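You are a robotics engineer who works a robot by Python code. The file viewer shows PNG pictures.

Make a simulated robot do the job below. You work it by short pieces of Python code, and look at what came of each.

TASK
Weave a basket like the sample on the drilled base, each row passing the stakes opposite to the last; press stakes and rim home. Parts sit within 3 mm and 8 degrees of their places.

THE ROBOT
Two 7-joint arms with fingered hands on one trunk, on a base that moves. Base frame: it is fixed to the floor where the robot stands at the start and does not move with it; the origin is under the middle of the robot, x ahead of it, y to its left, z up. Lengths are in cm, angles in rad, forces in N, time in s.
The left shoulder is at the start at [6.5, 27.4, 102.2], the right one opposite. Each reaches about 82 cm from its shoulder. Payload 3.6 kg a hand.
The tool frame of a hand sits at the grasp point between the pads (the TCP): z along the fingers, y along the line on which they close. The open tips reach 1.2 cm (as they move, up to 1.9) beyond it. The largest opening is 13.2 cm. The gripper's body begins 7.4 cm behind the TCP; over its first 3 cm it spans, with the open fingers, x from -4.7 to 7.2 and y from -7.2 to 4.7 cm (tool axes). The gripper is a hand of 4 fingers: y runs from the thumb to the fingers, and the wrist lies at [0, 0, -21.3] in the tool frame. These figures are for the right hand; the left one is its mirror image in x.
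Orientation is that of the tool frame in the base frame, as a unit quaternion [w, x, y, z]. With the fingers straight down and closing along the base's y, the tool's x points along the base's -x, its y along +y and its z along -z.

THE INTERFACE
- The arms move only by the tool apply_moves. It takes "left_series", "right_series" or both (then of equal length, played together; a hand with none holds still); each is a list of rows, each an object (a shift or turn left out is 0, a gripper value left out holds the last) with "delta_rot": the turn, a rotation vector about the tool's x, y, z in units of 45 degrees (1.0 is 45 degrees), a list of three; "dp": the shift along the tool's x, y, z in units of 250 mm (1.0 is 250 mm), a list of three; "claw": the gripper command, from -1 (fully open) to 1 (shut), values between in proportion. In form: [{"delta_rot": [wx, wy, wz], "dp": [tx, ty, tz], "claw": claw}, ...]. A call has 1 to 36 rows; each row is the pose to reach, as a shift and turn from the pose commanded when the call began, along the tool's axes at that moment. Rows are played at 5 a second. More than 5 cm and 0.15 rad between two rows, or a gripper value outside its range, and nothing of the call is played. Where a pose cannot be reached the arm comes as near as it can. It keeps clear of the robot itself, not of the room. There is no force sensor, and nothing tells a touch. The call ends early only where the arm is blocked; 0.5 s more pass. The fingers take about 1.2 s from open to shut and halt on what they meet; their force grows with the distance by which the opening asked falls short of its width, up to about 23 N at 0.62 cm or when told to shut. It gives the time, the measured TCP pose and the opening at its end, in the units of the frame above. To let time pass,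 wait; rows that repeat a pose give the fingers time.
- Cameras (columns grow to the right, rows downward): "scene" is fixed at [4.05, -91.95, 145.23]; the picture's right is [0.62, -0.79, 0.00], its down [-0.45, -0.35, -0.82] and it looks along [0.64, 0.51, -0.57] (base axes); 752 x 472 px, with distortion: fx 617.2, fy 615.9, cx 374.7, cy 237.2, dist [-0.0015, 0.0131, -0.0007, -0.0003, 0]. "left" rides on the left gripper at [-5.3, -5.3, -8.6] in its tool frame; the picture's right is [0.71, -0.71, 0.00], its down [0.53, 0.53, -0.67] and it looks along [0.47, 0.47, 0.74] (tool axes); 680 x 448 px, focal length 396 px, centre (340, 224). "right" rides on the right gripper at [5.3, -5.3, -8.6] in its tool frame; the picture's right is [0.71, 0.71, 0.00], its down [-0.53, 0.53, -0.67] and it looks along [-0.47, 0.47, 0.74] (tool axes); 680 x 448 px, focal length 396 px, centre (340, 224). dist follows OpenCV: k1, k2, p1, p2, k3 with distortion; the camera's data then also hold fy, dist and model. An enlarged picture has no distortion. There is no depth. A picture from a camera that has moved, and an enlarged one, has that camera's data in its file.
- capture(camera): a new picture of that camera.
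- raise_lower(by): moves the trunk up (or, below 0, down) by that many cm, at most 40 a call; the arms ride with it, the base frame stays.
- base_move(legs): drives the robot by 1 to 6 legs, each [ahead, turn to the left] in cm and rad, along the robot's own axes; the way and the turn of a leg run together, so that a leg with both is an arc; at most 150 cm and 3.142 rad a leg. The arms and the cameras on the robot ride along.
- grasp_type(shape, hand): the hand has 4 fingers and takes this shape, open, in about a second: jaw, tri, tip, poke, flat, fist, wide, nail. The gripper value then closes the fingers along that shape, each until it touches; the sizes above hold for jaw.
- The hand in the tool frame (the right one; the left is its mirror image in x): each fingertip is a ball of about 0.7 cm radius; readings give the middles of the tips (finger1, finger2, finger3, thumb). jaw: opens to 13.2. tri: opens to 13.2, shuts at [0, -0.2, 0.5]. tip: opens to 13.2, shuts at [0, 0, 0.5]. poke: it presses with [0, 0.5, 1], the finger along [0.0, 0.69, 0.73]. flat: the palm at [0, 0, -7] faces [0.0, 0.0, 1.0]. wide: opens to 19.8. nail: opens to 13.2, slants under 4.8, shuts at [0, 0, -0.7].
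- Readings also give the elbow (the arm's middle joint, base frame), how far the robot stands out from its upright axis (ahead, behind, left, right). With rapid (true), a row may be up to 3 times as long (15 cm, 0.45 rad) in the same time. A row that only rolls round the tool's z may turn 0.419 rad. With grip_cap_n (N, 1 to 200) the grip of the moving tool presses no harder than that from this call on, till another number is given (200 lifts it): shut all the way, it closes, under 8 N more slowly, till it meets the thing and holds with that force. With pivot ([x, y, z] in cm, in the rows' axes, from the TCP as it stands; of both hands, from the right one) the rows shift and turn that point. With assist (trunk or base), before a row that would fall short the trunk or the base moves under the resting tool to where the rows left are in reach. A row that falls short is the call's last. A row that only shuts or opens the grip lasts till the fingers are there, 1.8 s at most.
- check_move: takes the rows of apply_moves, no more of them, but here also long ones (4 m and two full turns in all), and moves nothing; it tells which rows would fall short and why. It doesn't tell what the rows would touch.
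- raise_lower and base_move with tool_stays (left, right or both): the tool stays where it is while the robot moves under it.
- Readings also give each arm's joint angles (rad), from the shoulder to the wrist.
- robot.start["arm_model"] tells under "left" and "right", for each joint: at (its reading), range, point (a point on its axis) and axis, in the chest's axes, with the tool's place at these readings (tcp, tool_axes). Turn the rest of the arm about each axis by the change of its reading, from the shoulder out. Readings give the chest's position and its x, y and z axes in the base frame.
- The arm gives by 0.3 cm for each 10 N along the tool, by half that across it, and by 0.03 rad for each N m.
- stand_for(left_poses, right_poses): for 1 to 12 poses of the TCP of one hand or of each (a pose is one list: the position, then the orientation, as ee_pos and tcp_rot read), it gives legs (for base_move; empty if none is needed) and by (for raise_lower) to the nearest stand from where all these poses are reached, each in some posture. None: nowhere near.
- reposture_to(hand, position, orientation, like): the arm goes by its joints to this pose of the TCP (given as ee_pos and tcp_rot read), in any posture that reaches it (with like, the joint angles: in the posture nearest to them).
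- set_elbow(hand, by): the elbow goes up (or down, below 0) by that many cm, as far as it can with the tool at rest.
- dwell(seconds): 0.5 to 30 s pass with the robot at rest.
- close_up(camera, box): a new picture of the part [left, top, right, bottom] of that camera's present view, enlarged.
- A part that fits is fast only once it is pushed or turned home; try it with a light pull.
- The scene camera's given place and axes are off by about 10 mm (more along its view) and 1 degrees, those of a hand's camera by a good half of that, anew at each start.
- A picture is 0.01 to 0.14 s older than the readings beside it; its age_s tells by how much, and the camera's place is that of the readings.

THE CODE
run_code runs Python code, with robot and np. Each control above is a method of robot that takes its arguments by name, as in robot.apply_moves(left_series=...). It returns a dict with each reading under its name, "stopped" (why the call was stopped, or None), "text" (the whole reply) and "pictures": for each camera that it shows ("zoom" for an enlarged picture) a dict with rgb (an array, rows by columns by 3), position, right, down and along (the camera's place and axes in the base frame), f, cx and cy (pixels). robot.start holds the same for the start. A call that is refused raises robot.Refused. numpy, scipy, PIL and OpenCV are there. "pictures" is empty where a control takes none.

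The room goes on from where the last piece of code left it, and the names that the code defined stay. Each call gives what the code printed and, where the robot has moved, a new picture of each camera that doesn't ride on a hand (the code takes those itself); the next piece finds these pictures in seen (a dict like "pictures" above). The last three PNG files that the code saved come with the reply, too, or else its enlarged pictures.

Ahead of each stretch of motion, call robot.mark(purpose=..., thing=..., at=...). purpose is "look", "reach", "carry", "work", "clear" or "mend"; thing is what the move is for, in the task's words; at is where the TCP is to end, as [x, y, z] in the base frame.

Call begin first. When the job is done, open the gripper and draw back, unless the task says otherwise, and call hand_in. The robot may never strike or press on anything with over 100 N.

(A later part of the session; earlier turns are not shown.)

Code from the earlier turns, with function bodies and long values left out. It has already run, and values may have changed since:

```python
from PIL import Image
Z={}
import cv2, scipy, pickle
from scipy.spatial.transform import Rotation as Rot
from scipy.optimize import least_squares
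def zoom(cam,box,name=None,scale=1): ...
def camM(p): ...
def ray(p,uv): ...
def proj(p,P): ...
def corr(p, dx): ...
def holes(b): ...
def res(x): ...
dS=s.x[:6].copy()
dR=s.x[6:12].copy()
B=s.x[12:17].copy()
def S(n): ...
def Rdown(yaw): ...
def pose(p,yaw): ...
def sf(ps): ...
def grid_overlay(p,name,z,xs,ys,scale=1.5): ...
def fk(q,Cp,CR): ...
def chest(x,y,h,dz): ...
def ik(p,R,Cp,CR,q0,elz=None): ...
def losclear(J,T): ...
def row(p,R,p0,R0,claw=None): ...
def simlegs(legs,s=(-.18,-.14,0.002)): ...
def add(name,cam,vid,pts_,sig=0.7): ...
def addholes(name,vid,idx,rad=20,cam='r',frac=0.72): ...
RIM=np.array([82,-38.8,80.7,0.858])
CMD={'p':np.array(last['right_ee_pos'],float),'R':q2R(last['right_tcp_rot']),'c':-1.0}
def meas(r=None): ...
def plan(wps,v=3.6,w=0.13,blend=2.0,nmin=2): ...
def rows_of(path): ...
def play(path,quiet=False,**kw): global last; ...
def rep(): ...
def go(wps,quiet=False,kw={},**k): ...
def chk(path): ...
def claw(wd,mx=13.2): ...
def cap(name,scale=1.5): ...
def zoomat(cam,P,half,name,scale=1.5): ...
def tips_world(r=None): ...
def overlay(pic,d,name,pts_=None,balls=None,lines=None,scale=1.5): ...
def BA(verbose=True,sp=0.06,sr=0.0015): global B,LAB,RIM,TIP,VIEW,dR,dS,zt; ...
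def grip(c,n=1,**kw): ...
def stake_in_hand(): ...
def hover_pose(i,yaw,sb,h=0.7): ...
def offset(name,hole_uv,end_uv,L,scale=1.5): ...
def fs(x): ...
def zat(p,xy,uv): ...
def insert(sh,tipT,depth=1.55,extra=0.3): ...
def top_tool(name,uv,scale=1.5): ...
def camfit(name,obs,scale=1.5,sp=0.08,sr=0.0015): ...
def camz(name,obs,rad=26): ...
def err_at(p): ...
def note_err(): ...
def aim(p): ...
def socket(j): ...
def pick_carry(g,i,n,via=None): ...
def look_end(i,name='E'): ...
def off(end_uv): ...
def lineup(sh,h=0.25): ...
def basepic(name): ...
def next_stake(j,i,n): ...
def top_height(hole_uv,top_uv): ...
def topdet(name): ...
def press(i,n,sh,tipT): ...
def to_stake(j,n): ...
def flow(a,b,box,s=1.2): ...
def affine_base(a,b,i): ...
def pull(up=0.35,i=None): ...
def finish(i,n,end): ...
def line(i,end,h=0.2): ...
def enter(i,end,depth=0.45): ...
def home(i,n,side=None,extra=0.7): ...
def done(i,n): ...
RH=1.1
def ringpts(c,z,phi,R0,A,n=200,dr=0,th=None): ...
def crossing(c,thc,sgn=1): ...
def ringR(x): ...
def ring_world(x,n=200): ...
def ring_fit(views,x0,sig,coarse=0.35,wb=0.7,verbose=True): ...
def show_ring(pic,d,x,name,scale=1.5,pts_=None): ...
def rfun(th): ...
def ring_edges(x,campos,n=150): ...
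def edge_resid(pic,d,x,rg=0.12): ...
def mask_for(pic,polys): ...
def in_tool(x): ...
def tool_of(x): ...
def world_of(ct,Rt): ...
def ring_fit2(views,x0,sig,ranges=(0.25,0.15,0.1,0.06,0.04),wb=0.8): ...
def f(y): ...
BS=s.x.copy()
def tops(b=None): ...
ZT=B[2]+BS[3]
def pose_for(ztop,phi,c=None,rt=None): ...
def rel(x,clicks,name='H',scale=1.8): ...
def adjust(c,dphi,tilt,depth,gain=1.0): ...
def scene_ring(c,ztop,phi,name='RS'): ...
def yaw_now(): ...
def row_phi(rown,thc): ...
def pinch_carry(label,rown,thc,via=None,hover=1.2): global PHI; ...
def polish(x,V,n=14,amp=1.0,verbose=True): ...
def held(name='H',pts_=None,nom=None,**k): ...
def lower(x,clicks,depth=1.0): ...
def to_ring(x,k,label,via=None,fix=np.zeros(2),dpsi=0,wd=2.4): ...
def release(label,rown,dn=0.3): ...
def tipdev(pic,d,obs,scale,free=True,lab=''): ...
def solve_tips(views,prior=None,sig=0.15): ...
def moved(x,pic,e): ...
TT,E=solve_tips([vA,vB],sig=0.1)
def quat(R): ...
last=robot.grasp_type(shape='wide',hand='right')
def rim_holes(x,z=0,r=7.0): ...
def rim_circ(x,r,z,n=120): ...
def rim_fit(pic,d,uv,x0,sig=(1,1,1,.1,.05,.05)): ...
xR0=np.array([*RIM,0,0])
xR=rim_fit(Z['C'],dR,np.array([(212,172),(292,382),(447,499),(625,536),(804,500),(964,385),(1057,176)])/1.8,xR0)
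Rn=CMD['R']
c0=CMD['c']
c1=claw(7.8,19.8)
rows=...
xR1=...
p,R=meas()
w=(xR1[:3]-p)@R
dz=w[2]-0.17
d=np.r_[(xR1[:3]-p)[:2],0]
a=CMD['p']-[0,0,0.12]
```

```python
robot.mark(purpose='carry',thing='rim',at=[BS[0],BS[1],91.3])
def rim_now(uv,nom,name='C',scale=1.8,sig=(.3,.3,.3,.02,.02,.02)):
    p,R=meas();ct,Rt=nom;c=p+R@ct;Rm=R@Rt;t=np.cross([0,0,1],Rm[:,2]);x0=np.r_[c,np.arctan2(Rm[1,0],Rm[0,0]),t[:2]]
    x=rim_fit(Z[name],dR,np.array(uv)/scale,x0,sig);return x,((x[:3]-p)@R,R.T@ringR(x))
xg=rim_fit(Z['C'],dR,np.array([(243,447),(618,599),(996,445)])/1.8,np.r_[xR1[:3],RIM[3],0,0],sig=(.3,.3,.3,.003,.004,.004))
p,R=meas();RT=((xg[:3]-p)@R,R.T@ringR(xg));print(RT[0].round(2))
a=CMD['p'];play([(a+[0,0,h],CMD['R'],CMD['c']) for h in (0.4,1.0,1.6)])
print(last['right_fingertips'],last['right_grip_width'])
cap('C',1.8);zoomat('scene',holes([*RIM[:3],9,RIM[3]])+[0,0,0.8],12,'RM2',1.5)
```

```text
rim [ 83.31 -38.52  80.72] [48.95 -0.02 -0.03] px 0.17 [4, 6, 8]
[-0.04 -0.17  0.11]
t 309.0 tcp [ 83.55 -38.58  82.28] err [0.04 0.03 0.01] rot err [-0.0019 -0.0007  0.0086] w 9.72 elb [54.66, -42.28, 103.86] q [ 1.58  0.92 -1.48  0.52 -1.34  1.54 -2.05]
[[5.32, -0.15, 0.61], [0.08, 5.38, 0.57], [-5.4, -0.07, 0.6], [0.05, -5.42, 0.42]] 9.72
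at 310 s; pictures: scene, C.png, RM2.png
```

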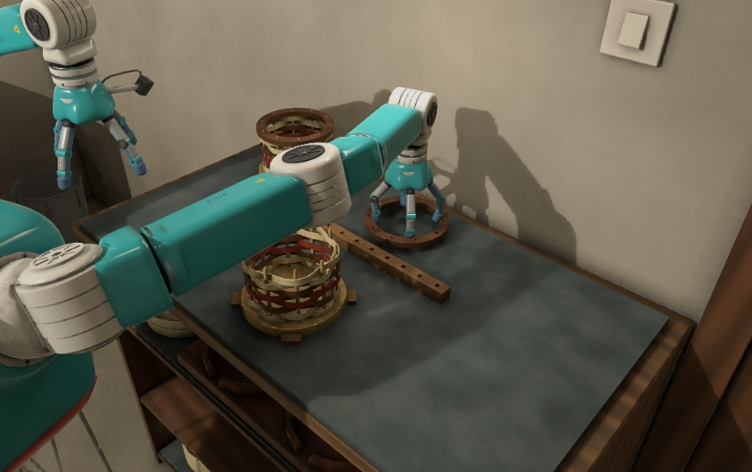

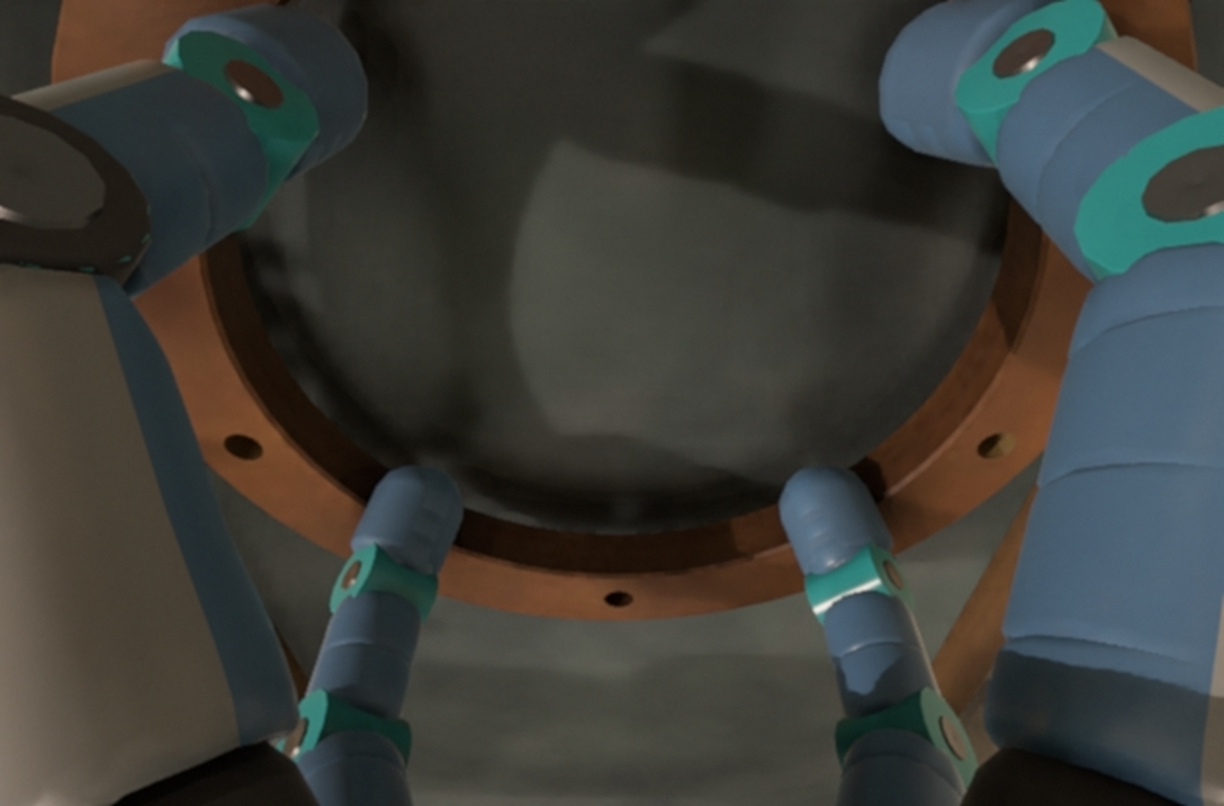

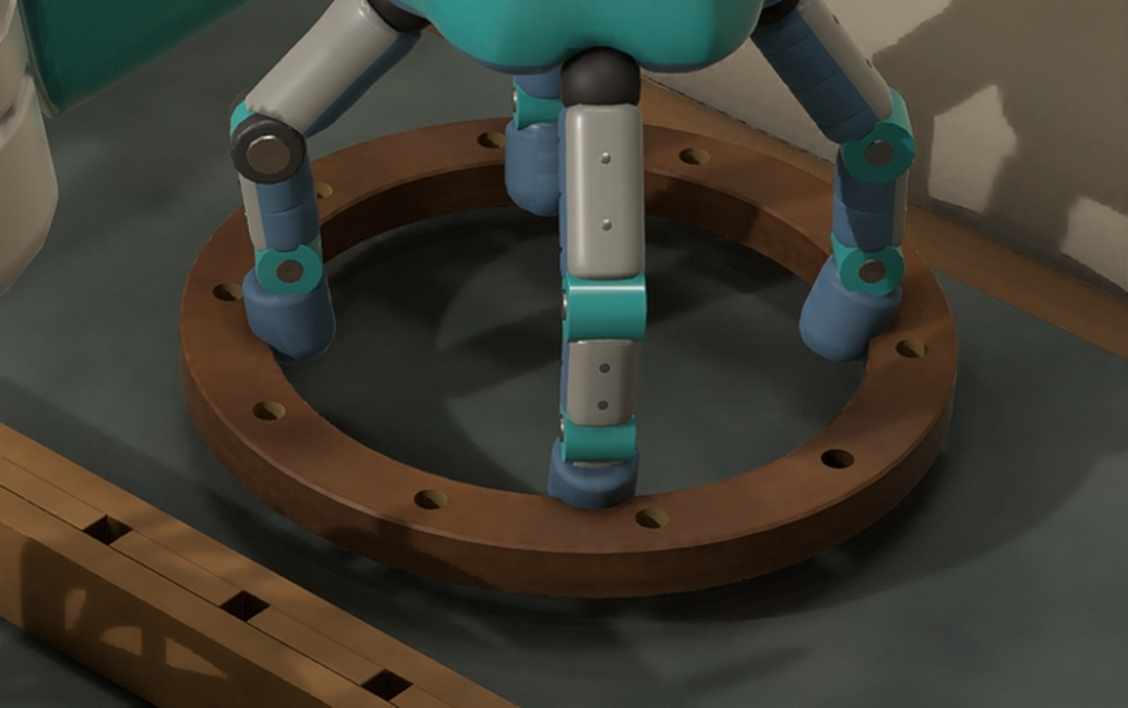

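```python
xg,RT=rim_now([(243,447),(618,599),(996,445)],RT,sig=(.3,.3,.3,.003,.004,.004));print(RT[0].round(2))
hp,hR=pose_for(ZT+1.1+1.3,BS[2],rt=RT);print(hp.round(2),aim(hp).round(2))
hRc=Rot.from_rotvec([0.002,0.003,-0.006]).as_matrix()@hR   # the hand's usual small offset
a=CMD['p']
path=plan([(np.r_[a[0]-0.6,a[1],85.5],None,None,2.0),((73.5,-37.8,94.6),None,None,3.0),(np.r_[aim(hp)[:2],94.8],hRc,None,3.0),(aim(hp),None,None,0.6)],blend=2.2)
assert chk(path);play(path);note_err()
print(last['right_fingertips'],last['right_grip_width'])
zoom('right',[90,130,600,400],'H',1);zoomat('scene',np.r_[tops(),tops()+[0,0,2.5]],15,'Hs',1)
xg=np.r_[meas()[0]+meas()[1]@RT[0],BS[2],0,0]
overlay(Z['H'],dR,'H',pts_=np.r_[TT,rim_holes(xg)],scale=1.8);overlay(Z['Hs'],dS,'Hs',pts_=np.r_[TT,rim_holes(xg)],scale=1.5)
```

```text
rim [ 83.34 -38.72  82.12] [49.17  0.24  0.2 ] px 0.21 [4, 6, 8]
[-0.25 -0.03  0.16]
[ 55.61 -36.16  93.96] [ 55.76 -36.05  94.07]
every row is in reach
right fingertips at the last pose, as now bent (base frame): [[59.6, -32.6, 93.3], [59.2, -40.2, 93.4], [51.6, -39.8, 93.3], [52.0, -32.2, 93.4]]
t 315.7 tcp [ 55.71 -36.22  93.79] err [-0.05 -0.17 -0.28] rot err [ 0.0016 -0.0039  0.0061] w 9.8 elb [40.73, -60.84, 112.14] q [ 1.81  1.72 -1.37  2.13 -1.17  1.63 -1.18]
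[[5.32, -0.15, 0.61], [0.08, 5.38, 0.57], [-5.4, -0.07, 0.6], [0.05, -5.42, 0.42]] 9.8
at 316 s; pictures: scene, H.png, Hs.png
```

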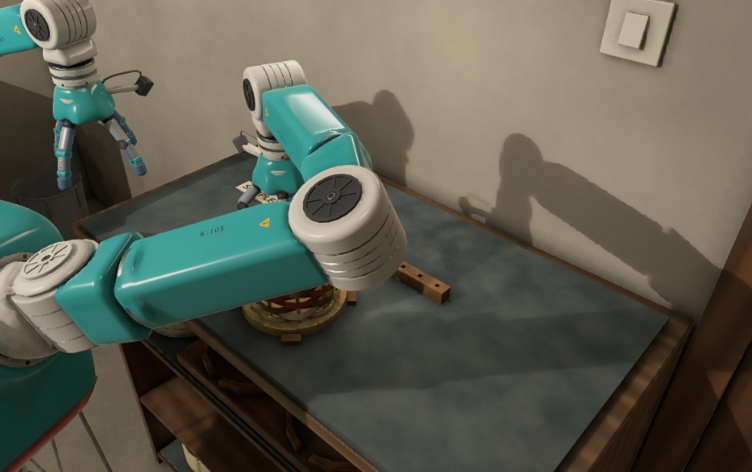

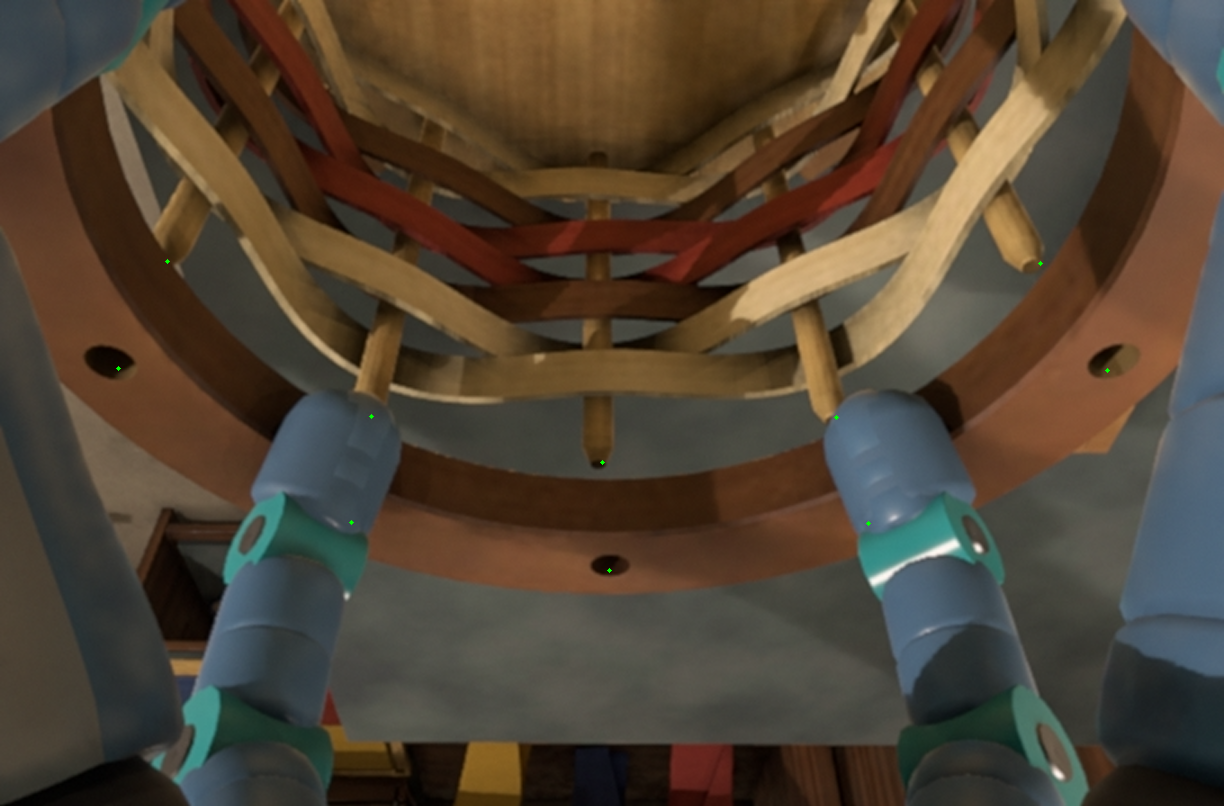

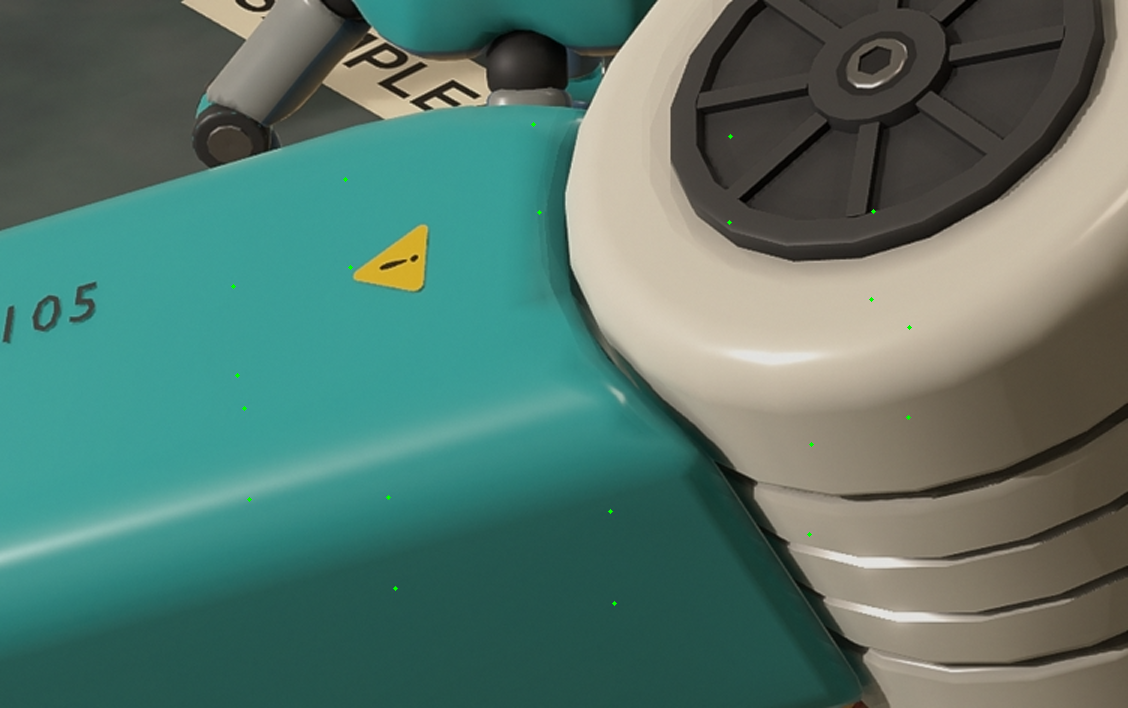

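```python
def montage(P,name='M',half=20,cell=300,cols=4,cam='right',d=None):
    d=dR if d is None else d
    full=robot.capture(camera=cam)['pictures'][cam];uv=proj(corr(full,d),P);out=[];meta=[]
    H_,W_=full['rgb'].shape[:2]
    for (u,v) in uv:
        hw,hh=W_/12,H_/12
        cu=np.clip(u,hw,W_-hw);cv_=np.clip(v,hh,H_-hh)
        r=robot.close_up(camera=cam,box=[float(cu-hw),float(cv_-hh),float(cu+hw),float(cv_+hh)]);pic=r['pictures']['zoom']
        q=proj(corr(pic,d),P[len(out)][None])[0];s=pic['f']/full['f'];h=int(half*s);x0=int(q[0])-h;y0=int(q[1])-h
        im=np.asarray(pic['rgb']);im=cv2.copyMakeBorder(im,400,400,400,400,cv2.BORDER_CONSTANT)[y0+400:y0+400+2*h,x0+400:x0+400+2*h]
        k=cell/(2*h);im=cv2.resize(im,(cell,cell),interpolation=cv2.INTER_CUBIC);im=(255*(im/255.)**0.7).astype(np.uint8)
        cv2.drawMarker(im,(int((q[0]-x0)*k),int((q[1]-y0)*k)),(0,255,0),cv2.MARKER_CROSS,7,1)
        out.append(im);meta.append((pic,x0,y0,k))
    while len(out)%cols:out.append(np.zeros_like(out[0]))
    Image.fromarray(np.vstack([np.hstack(out[i:i+cols]) for i in range(0,len(out),cols)])).save(name+'.png')
    def conv(i,u,v):
        pic,x0,y0,k=meta[i];u-=cell*(i%cols);v-=cell*(i//cols);r=ray(corr(pic,d),np.array([[x0+u/k,y0+v/k]]))[0]
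        pc=corr(full,d);return proj(pc,(pc['position']+10*r/np.linalg.norm(r))[None])[0]
    return full,conv
hl=rim_holes(xg)
full,conv=montage(np.r_[TT[[6,4,3,2]],hl[[6,4,2]]],half=16)
cap('C',1.8)
```

```text
at 320 s; pictures: M.png, C.png
```

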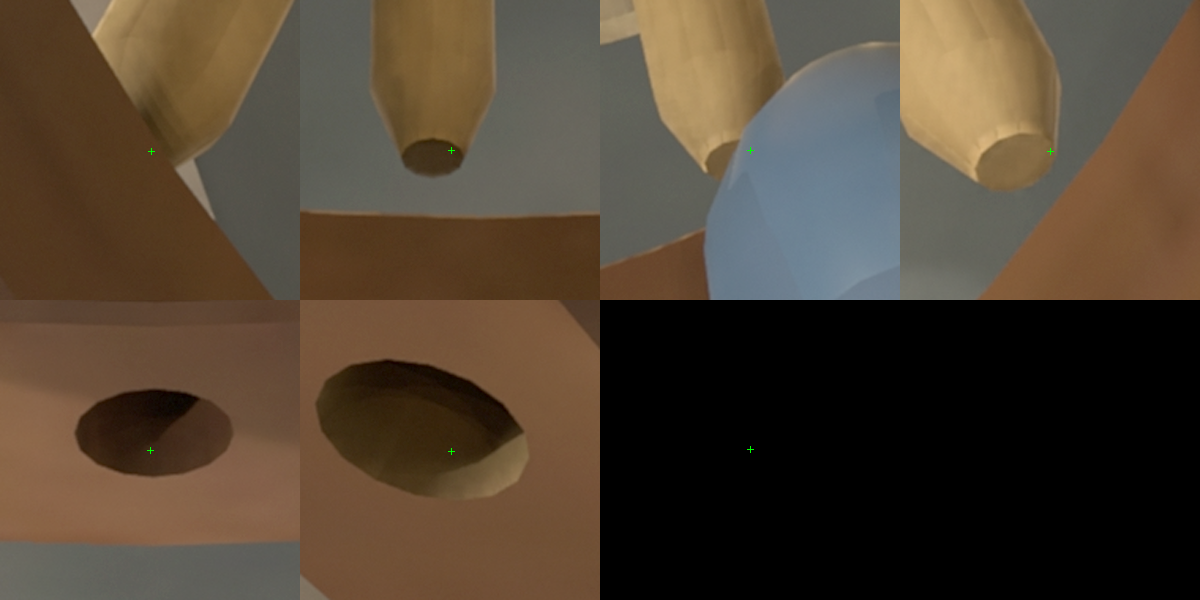

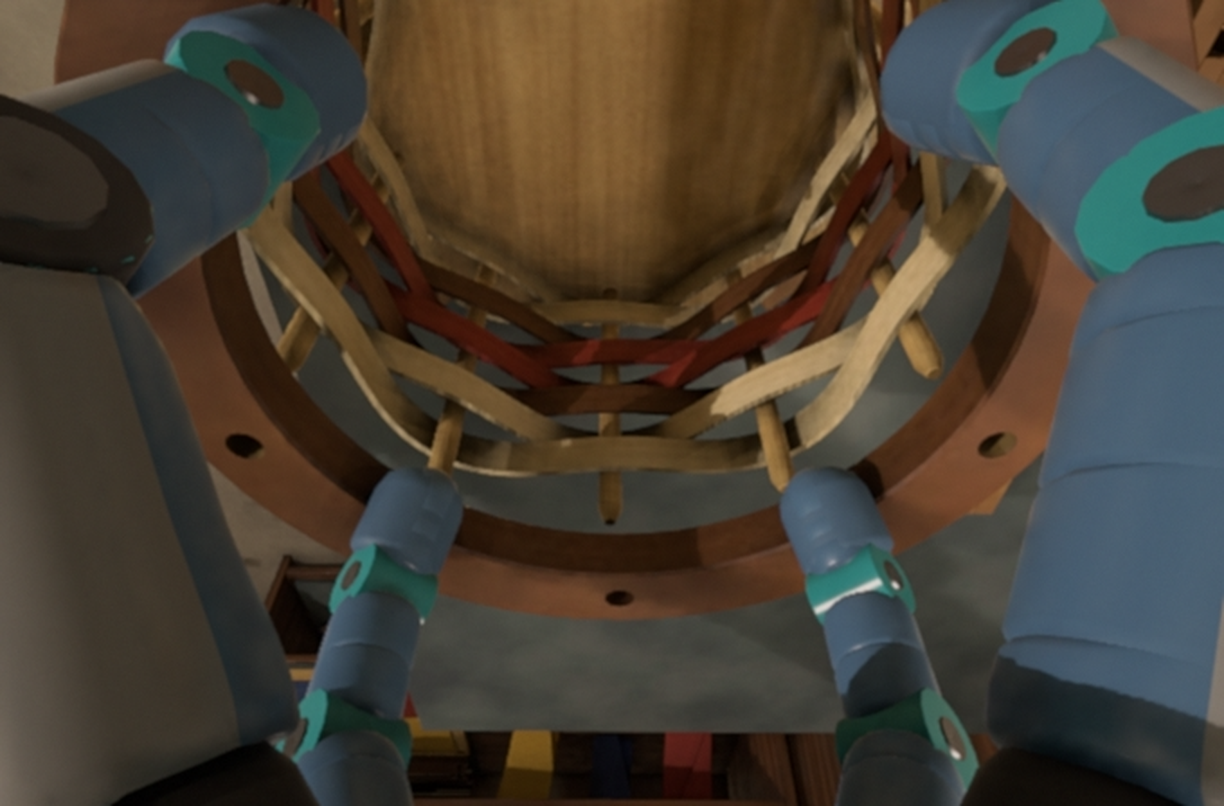

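```python
tip_uv={6:conv(0,131,150),4:conv(1,433,157),3:conv(2,737,158),2:conv(3,1016,161)}
hole_uv={6:conv(4,154,433),4:conv(5,422,430)}
fullH=full
P_=np.r_[hl[[8]],holes(B)[[4]],rim_circ(xg,6.1,0,11)[[5]]*0+hl[[6]]]
f2,conv2=montage(np.r_[hl[[8]],holes(np.r_[BS[:2],B[2],7,BS[2]])[[0]]*0+np.r_[tops()[4,:2],B[2]]],half=16,cols=2)
print(tip_uv,hole_uv)
```

```text
{6: array([157.66496541, 205.6468539 ]), 4: array([338.98854807, 290.27788826]), 3: array([436.76038173, 271.79388219]), 2: array([519.51994953, 207.83331633])} {6: array([344.17362855, 332.64216314]), 4: array([136.04238645, 248.06366394])}
at 322 s; pictures: M.png
```

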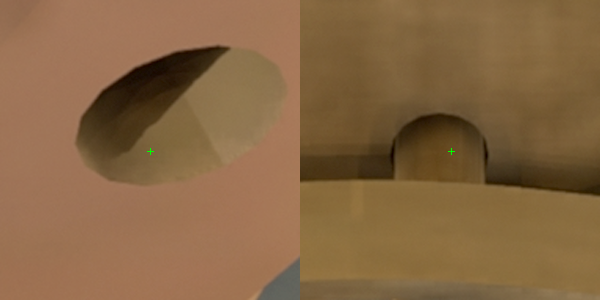

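```python
hole_uv[8]=conv2(0,182,115);foot_uv={4:conv2(1,439,155)}
def rim_rel(full,hole_uv,tip_uv,foot_uv={},tsig=0.04,stilt=0.006):
    p,R=meas();Rm=R@RT[1];t=np.cross([0,0,1],Rm[:,2]);x0=np.r_[p+R@RT[0],np.arctan2(Rm[1,0],Rm[0,0]),t[:2]]
    pc=corr(full,dR);hi=sorted(hole_uv);hu=np.array([hole_uv[k] for k in hi])
    s=least_squares(lambda x:np.r_[((proj(pc,rim_holes(x)[hi])-hu)/0.25).ravel(),(x-x0)/np.array([.3,.3,.3,.01,stilt,stilt])],x0);x=s.x
    ti=sorted(tip_uv);P=np.r_[TT[ti],np.array([np.r_[tops()[k,:2],B[2]] for k in sorted(foot_uv)]).reshape(-1,3)];uv=np.array([tip_uv[k] for k in ti]+[foot_uv[k] for k in sorted(foot_uv)])
    dep=(P-pc['position'])@pc['along'];sg=np.r_[[tsig]*len(ti),[0.08]*len(foot_uv)]
    s2=least_squares(lambda e:np.r_[((proj(corr(full,dR+e),P)-uv)*(dep/sg)[:,None]/pc['f']).ravel(),e[:3]/0.2,e[3:]/0.004],np.zeros(6))
    xw=moved(x,full,s2.x)
    print('hole res',np.abs(s.fun[:-6]*.25).max().round(2),'tip res',(s2.fun[:-6].reshape(-1,2)*sg[:,None]).round(2).tolist(),'cam',s2.x.round(3))
    print('off',(xw[:2]-TT[:,:2].mean(0)).round(2),'top over tips',round(xw[2]-ZT,2),'dphi',np.degrees(xw[3]-BS[2]).round(2),'tilt',np.degrees(xw[4:]).round(2),'in tool',((x[:3]-p)@R).round(2))
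    return xw,x,s2.x
xw,xc_,e_=rim_rel(fullH,hole_uv,tip_uv,foot_uv)
Hh=rim_holes(xw,-1.1);print(np.array([(Hh[(10-k)%10]-TT[k])[:2] for k in range(10)]).round(2).T)
overlay(Z['H'],dR+e_,'H',pts_=np.r_[TT,rim_holes(xw)],lines=[rim_circ(xw,7.9,0),rim_circ(xw,6.1,0),rim_circ(xw,6.1,-1.1)],scale=1.8)
```

```text
hole res 0.03 tip res [[0.04, -0.01], [-0.03, -0.01], [-0.0, -0.01], [0.01, 0.02], [-0.0, 0.01]] cam [ 0.078 -0.014 -0.025  0.001  0.    -0.001]
off [0.18 0.2 ] top over tips 2.31 dphi 0.32 tilt [0.26 0.06] in tool [-0.11 -0.19  0.07]
[[0.12 0.15 0.23 0.21 0.22 0.18 0.16 0.2  0.19 0.14]
 [0.31 0.2  0.24 0.25 0.15 0.21 0.17 0.13 0.16 0.19]]
at 322 s; pictures: H.png
```

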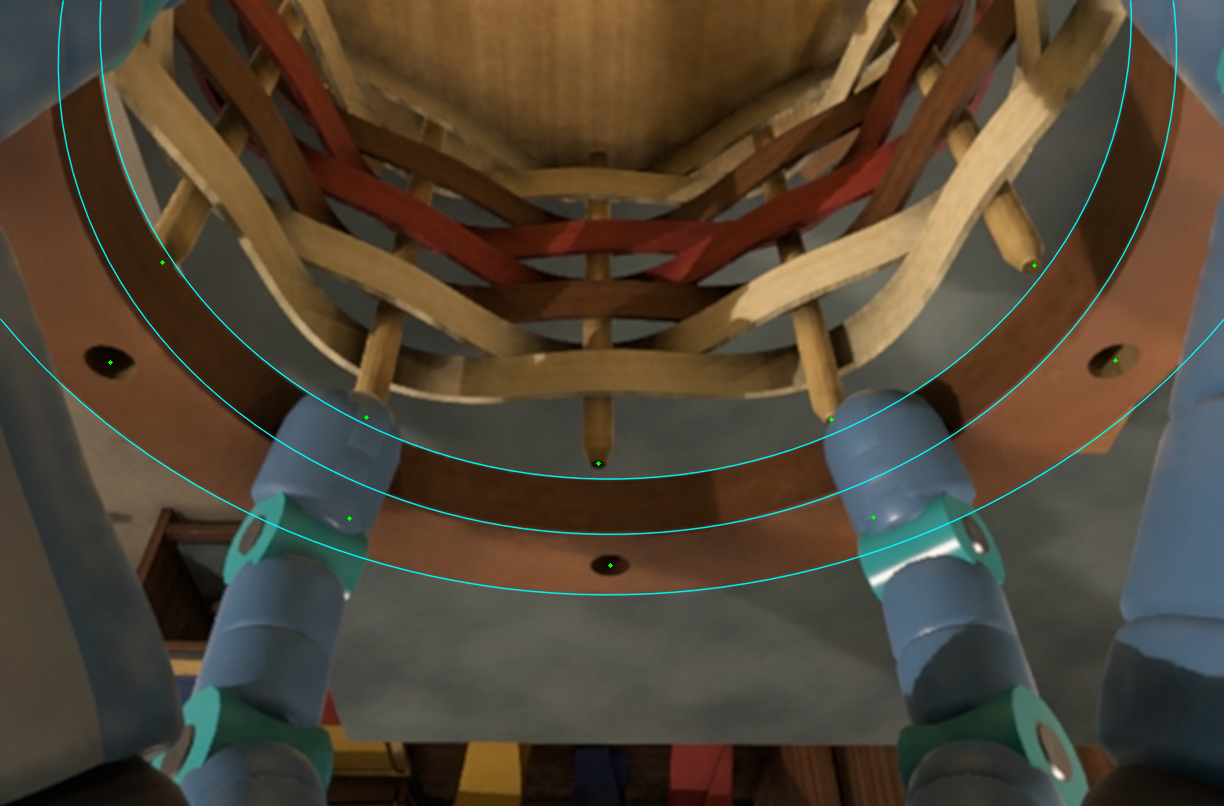

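```python
REF=(Z['H'],dR+e_)
def basket3d(pc,uv):
    out=[]
    for r in ray(pc,uv):
        o=pc['position'];r=r/np.linalg.norm(r);ts=np.arange(6,32,0.02);Pp=o+ts[:,None]*r;d=Pp[:,:2]-BS[:2];rr=np.hypot(*d.T);th=np.arctan2(d[:,1],d[:,0])
        row=np.floor((Pp[:,2]-B[2])/RH);band=7+0.5*np.where(row%2==0,1,-1)*np.cos(5*(th-BS[2]))
        hit=((row>=0)&(row<8)&(np.abs(rr-band)<0.12))|((Pp[:,2]<B[2])&(rr<9))
        ds=np.min(np.linalg.norm(Pp[:,None,:2]-tops()[None,:,:2],axis=2),axis=1);hit|=(ds<0.3)&(Pp[:,2]<ZT)
        out.append(Pp[hit.argmax()] if hit.any() else [np.nan]*3)
    return np.array(out)
def gray(pic): return cv2.cvtColor(np.asarray(pic['rgb']),cv2.COLOR_RGB2GRAY)
g0=gray(REF[0]);m=np.zeros_like(g0);cv2.fillPoly(m,[(np.array([(170,5),(1070,5),(1040,120),(900,300),(780,385),(430,385),(300,300),(150,90)])/1.8).astype(np.int32)],255)
F0=cv2.goodFeaturesToTrack(g0,200,0.02,8,mask=m).reshape(-1,2);F3=basket3d(corr(*REF),F0+0.5);ok=~np.isnan(F3[:,0]);F0,F3=F0[ok],F3[ok];print(len(F0))
def track(name='H'):
    pic=zoom('right',[90,130,600,400],name,1);g1=gray(pic);guess=(proj(corr(pic,REF[1]),F3)-0.5).astype(np.float32)
    F1,st,er=cv2.calcOpticalFlowPyrLK(g0,g1,F0.astype(np.float32),guess.copy(),winSize=(13,13),maxLevel=1,flags=cv2.OPTFLOW_USE_INITIAL_FLOW)
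    k=(st.ravel()>0)&(er.ravel()<14)
    s=least_squares(lambda e:np.r_[((proj(corr(pic,REF[1]+e),F3[k])-0.5-F1[k])/0.5).ravel(),e[:3]/0.2,e[3:]/0.004],np.zeros(6),loss='cauchy')
    r=np.linalg.norm(s.fun[:-6].reshape(-1,2),axis=1)*0.5;print('tracked',k.sum(),'median px',np.median(r).round(2),'inl',(r<1).sum(),'e',s.x.round(3))
    return pic,REF[1]+s.x-dR
def hole_px(pic):
    # follow the three holes from the reference picture
    u0=(proj(corr(*REF),rim_holes(XW0)[[4,6,8]])-0.5).astype(np.float32)
    u1,st,er=cv2.calcOpticalFlowPyrLK(g0,gray(pic),u0,u0.copy(),winSize=(35,25),maxLevel=1);print('holes moved px',(u1-u0).round(1).tolist());return u1+0.5
XW0=xw.copy()
def rim_state(name='H',follow=False):
    pic,e=track(name);pc=corr(pic,dR+e);p0=corr(*REF)
    Q=camM(pc).T@camM(p0);c=pc['position']+Q@(XW0[:3]-p0['position']);Rm=Q@ringR(XW0);t=np.cross([0,0,1],Rm[:,2]);x=np.r_[c,np.arctan2(Rm[1,0],Rm[0,0]),t[:2]]
    u=hole_px(pic)
    if follow: x=least_squares(lambda y:np.r_[((proj(pc,rim_holes(y)[[4,6,8]])-u)/0.4).ravel(),(y-x)/np.array([.1,.1,.3,.005,.02,.02])],x).x
    print('off',(x[:2]-TT[:,:2].mean(0)).round(2),'top over tips',round(x[2]-ZT,2),'dphi',np.degrees(x[3]-BS[2]).round(2),'tilt',np.degrees(x[4:]).round(2))
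    overlay(pic,dR+e,name,pts_=np.r_[TT,rim_holes(x)],lines=[rim_circ(x,6.1,-1.1)]+[np.array([np.r_[tops()[k,:2],B[2]],TT[k]]) for k in range(2,7)],scale=1.8)
    return x
def rim_cmd(x,ztop,gain=1.0):
    Q=Rot.from_rotvec(-gain*np.array([x[4],x[5],x[3]-BS[2]])).as_matrix();d=np.r_[gain*(TT[:,:2].mean(0)-x[:2]),ztop-x[2]]
    return CMD['p']+d,Q@CMD['R']
a,Rn=rim_cmd(xw,ZT+1.1+0.33);a0=CMD['p']
play([(np.r_[(a0+(a-a0)*.7)[:2],a0[2]+(a-a0)[2]*.35],Rn,CMD['c']),(np.r_[a[:2],a0[2]+(a-a0)[2]*.75],Rn,CMD['c']),(a,Rn,CMD['c'])])
xw=rim_state()
```

```text
147
t 324.9 tcp [ 55.41 -36.36  93.13] err [-0.17 -0.12 -0.05] rot err [-0.0024 -0.0083  0.0055] w 9.8 elb [40.17, -61.09, 112.4] q [ 1.8   1.73 -1.38  2.15 -1.18  1.61 -1.17]
tracked 126 median px 1.17 inl 60 e [-0.048  0.059 -0.007  0.001 -0.    -0.001]
holes moved px [[0.0, -0.0], [-0.10000000149011612, 0.10000000149011612], [0.0, -0.0]]
off [-0.04 -0.02] top over tips 1.6 dphi -0.1 tilt [-0.21 -0.15]
at 325 s; pictures: scene, H.png
```

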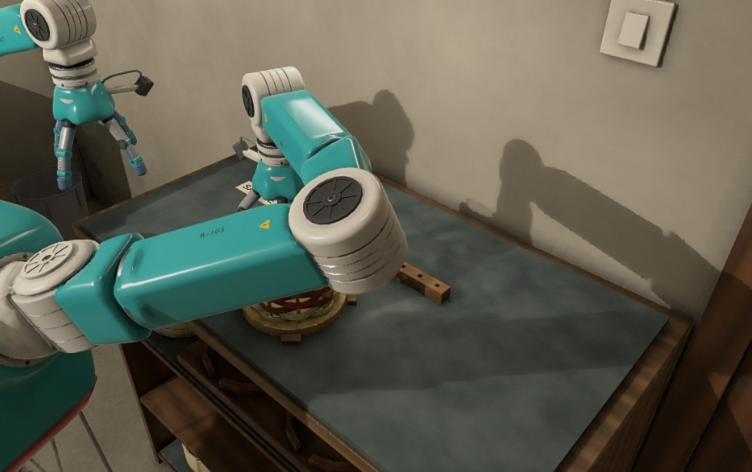

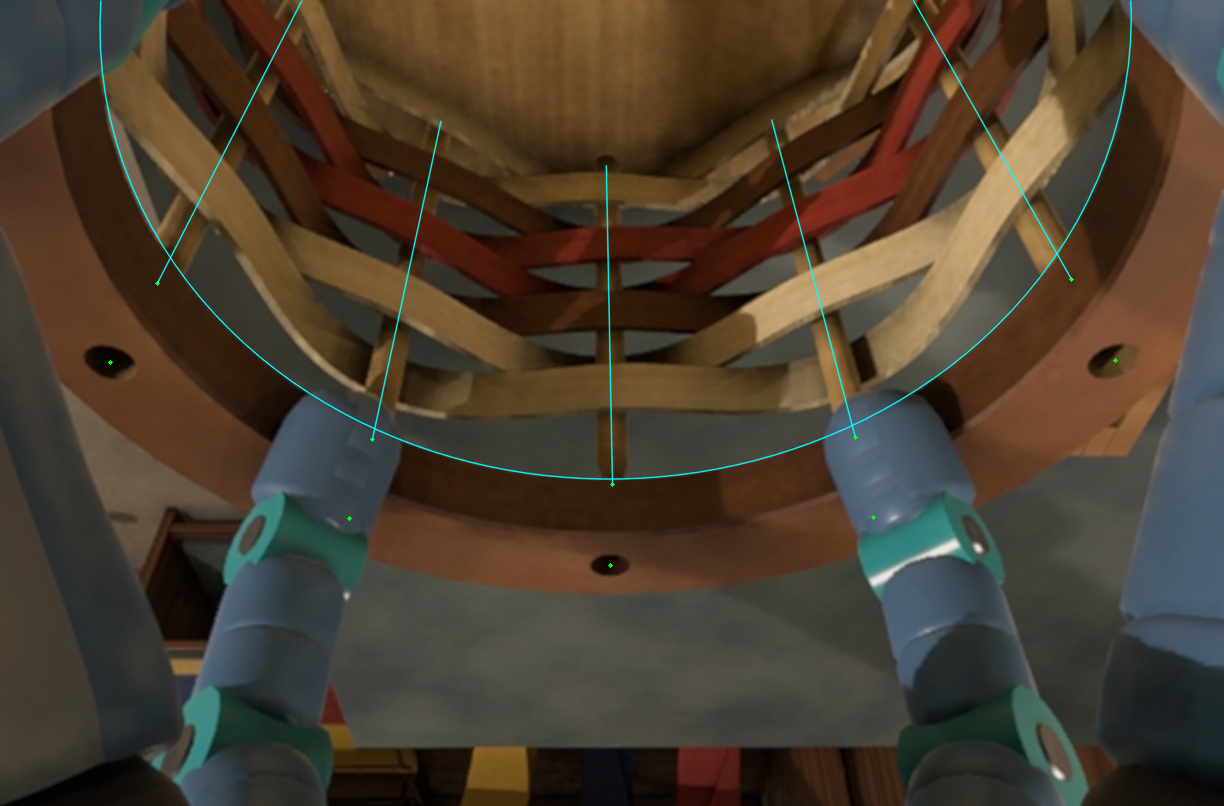

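```python
a,Rn=rim_cmd(xw,ZT+1.1-0.55,gain=0.7);a0=CMD['p']
play([(np.r_[a[:2],a0[2]+(a-a0)[2]*f],Rn,CMD['c']) for f in (.25,.5,.75,1)])
print(last['right_fingertips'],last['right_grip_width'])
xw=rim_state(follow=True)
```

```text
t 328.3 tcp [ 55.49 -36.37  92.04] err [-0.12 -0.14 -0.1 ] rot err [-0.0045 -0.0057  0.0042] w 9.81 elb [40.52, -61.02, 112.1] q [ 1.77  1.73 -1.38  2.17 -1.2   1.58 -1.17]
[[5.41, 0.0, 0.62], [0.02, 5.53, 0.56], [-5.5, 0.07, 0.62], [0.02, -5.53, 0.52]] 9.81
tracked 100 median px 2.25 inl 29 e [-0.081 -0.065 -0.004 -0.003  0.    -0.002]
holes moved px [[2.299999952316284, -1.7000000476837158], [0.5, -2.0], [-0.8999999761581421, -1.7999999523162842]]
off [ 0.01 -0.06] top over tips 0.29 dphi 0.02 tilt [-0.32 -0.19]
at 328 s; pictures: scene, H.png
```

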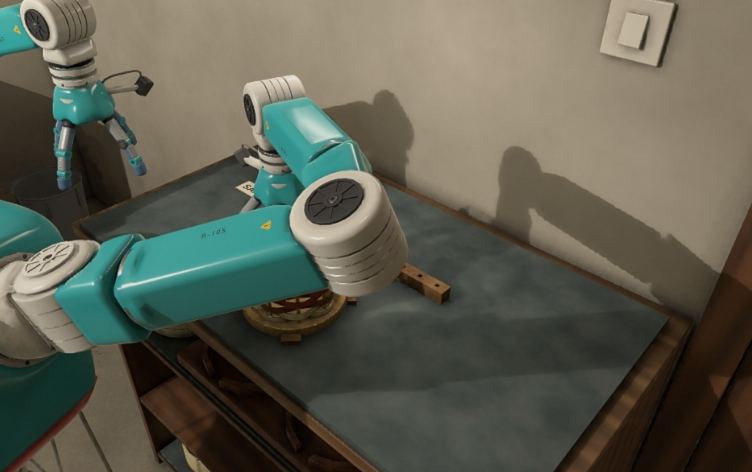

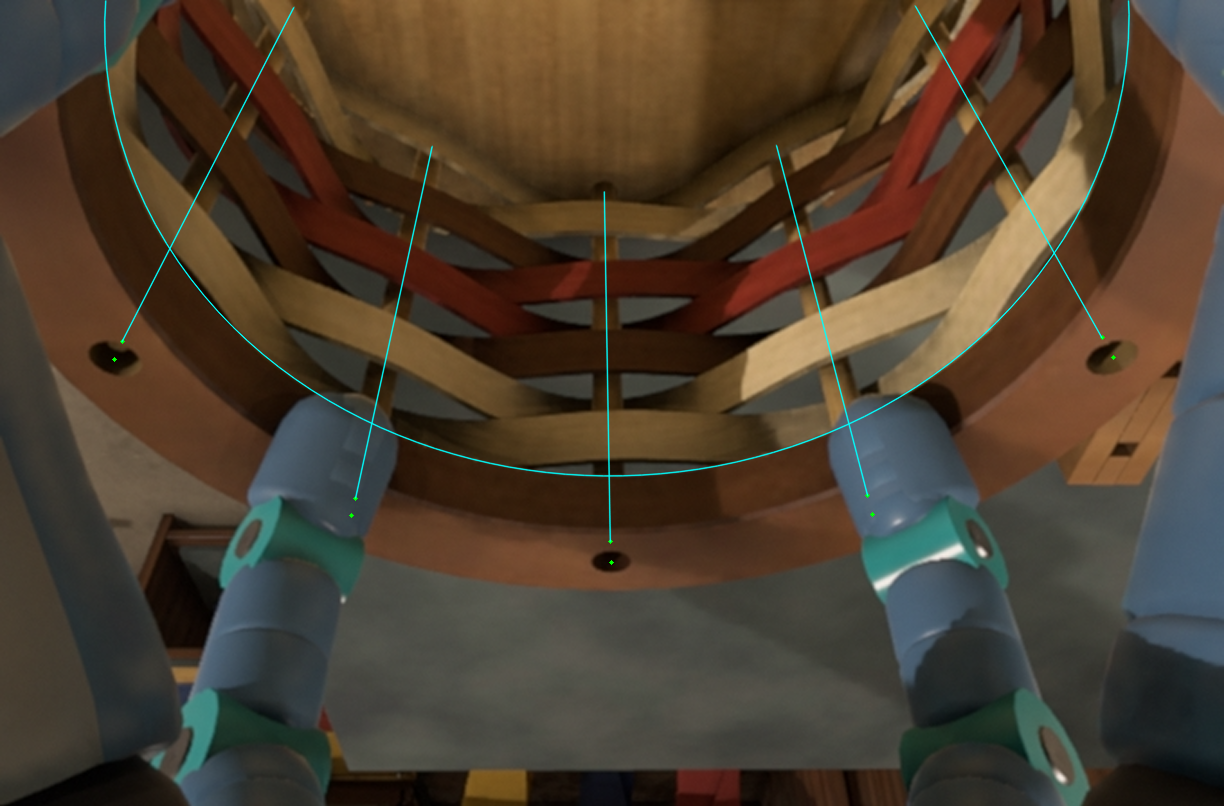

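```python
robot.mark(purpose='work',thing='rim',at=[BS[0],BS[1],91.3])
a0=CMD['p'];Rn=Rot.from_rotvec([0.003,0.002,0]).as_matrix()@CMD['R']
play([(a0-[0,0,h],Rn,CMD['c']) for h in (.3,.6,.85,1.1)])
print(last['right_fingertips'],last['right_grip_width'])
xw=rim_state(follow=True)
```

```text
t 329.7 tcp [ 55.5  -36.31  91.55] err [-0.11 -0.08  0.51] rot err [-0.0018 -0.0056  0.0042] w 9.87 elb [40.72, -61.11, 111.9] q [ 1.76  1.73 -1.39  2.17 -1.21  1.57 -1.18]
[[5.41, 0.0, 0.62], [0.02, 5.53, 0.56], [-5.5, 0.07, 0.62], [0.04, -5.5, 0.39]] 9.87
tracked 88 median px 3.3 inl 24 e [-0.085 -0.092  0.046 -0.002  0.001 -0.003]
holes moved px [[-12.199999809265137, -8.100000381469727], [-5.300000190734863, -8.5], [-12.699999809265137, 11.399999618530273]]
off [-0.38  0.04] top over tips 0.22 dphi 0.1 tilt [ 3.81 -2.62]
at 330 s; pictures: scene, H.png
```

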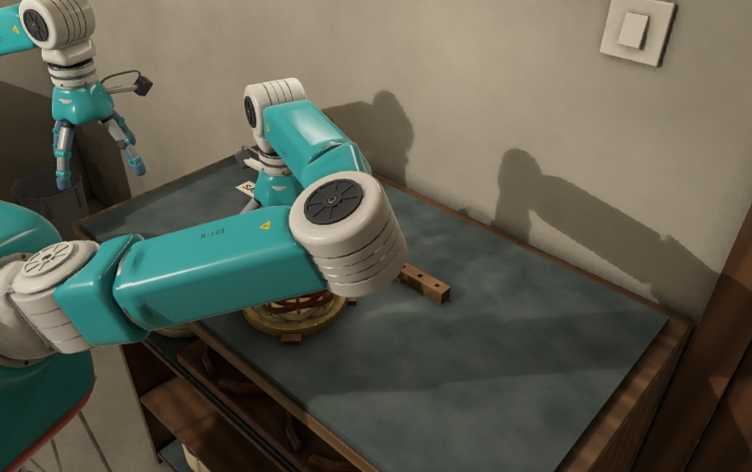

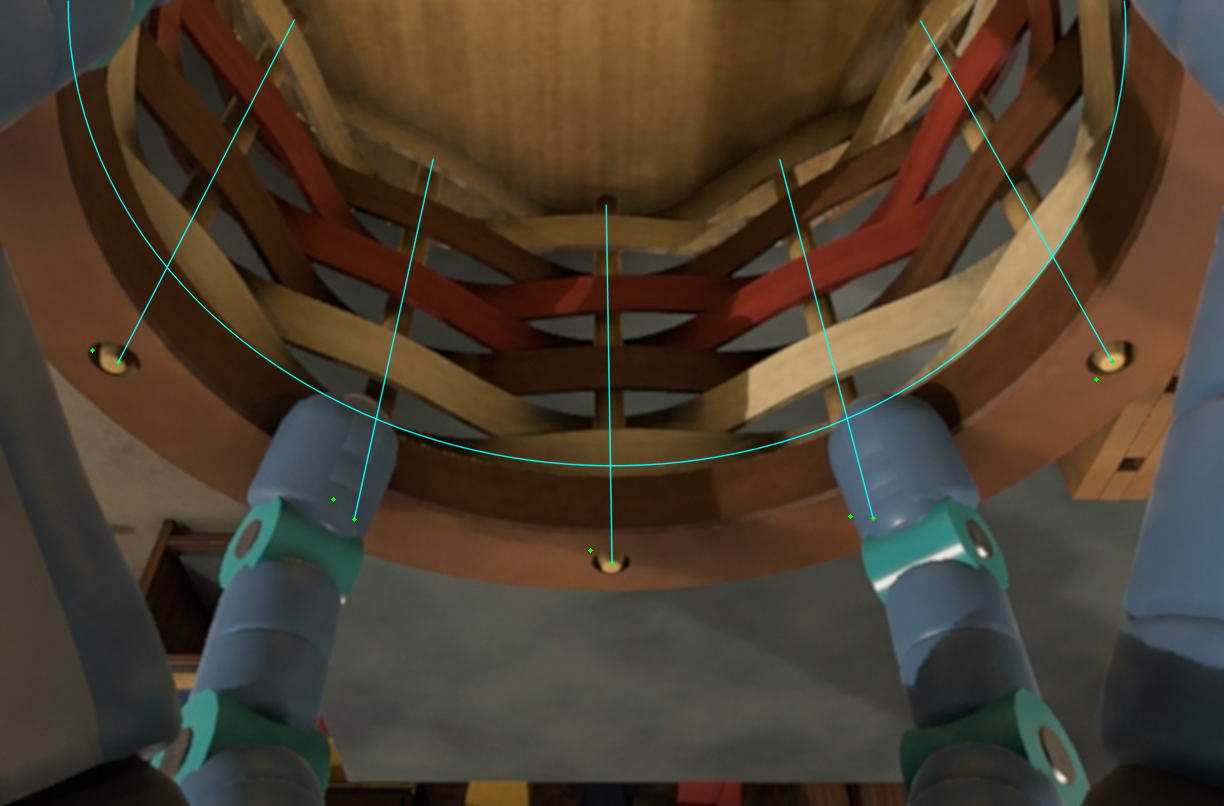

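```python
p,R=meas();xn=np.r_[BS[:2],ZT,BS[2],0,0]
full,conv=montage(np.r_[TT[[6,4,2]]],half=16,cols=3,cell=400)
zoom('right',[230,230,460,350],'A',1.6)
zoomat('scene',np.array([[85.7+9.5*np.cos(t),-8.3+9.5*np.sin(t),z] for t in np.arange(0,6.3,.5) for z in (89,92)]),3,'SM2',1.5)
overlay(Z['SM'],dS,'SM',scale=1.8)
```

```text
at 334 s; pictures: A.png, SM2.png, SM.png
```

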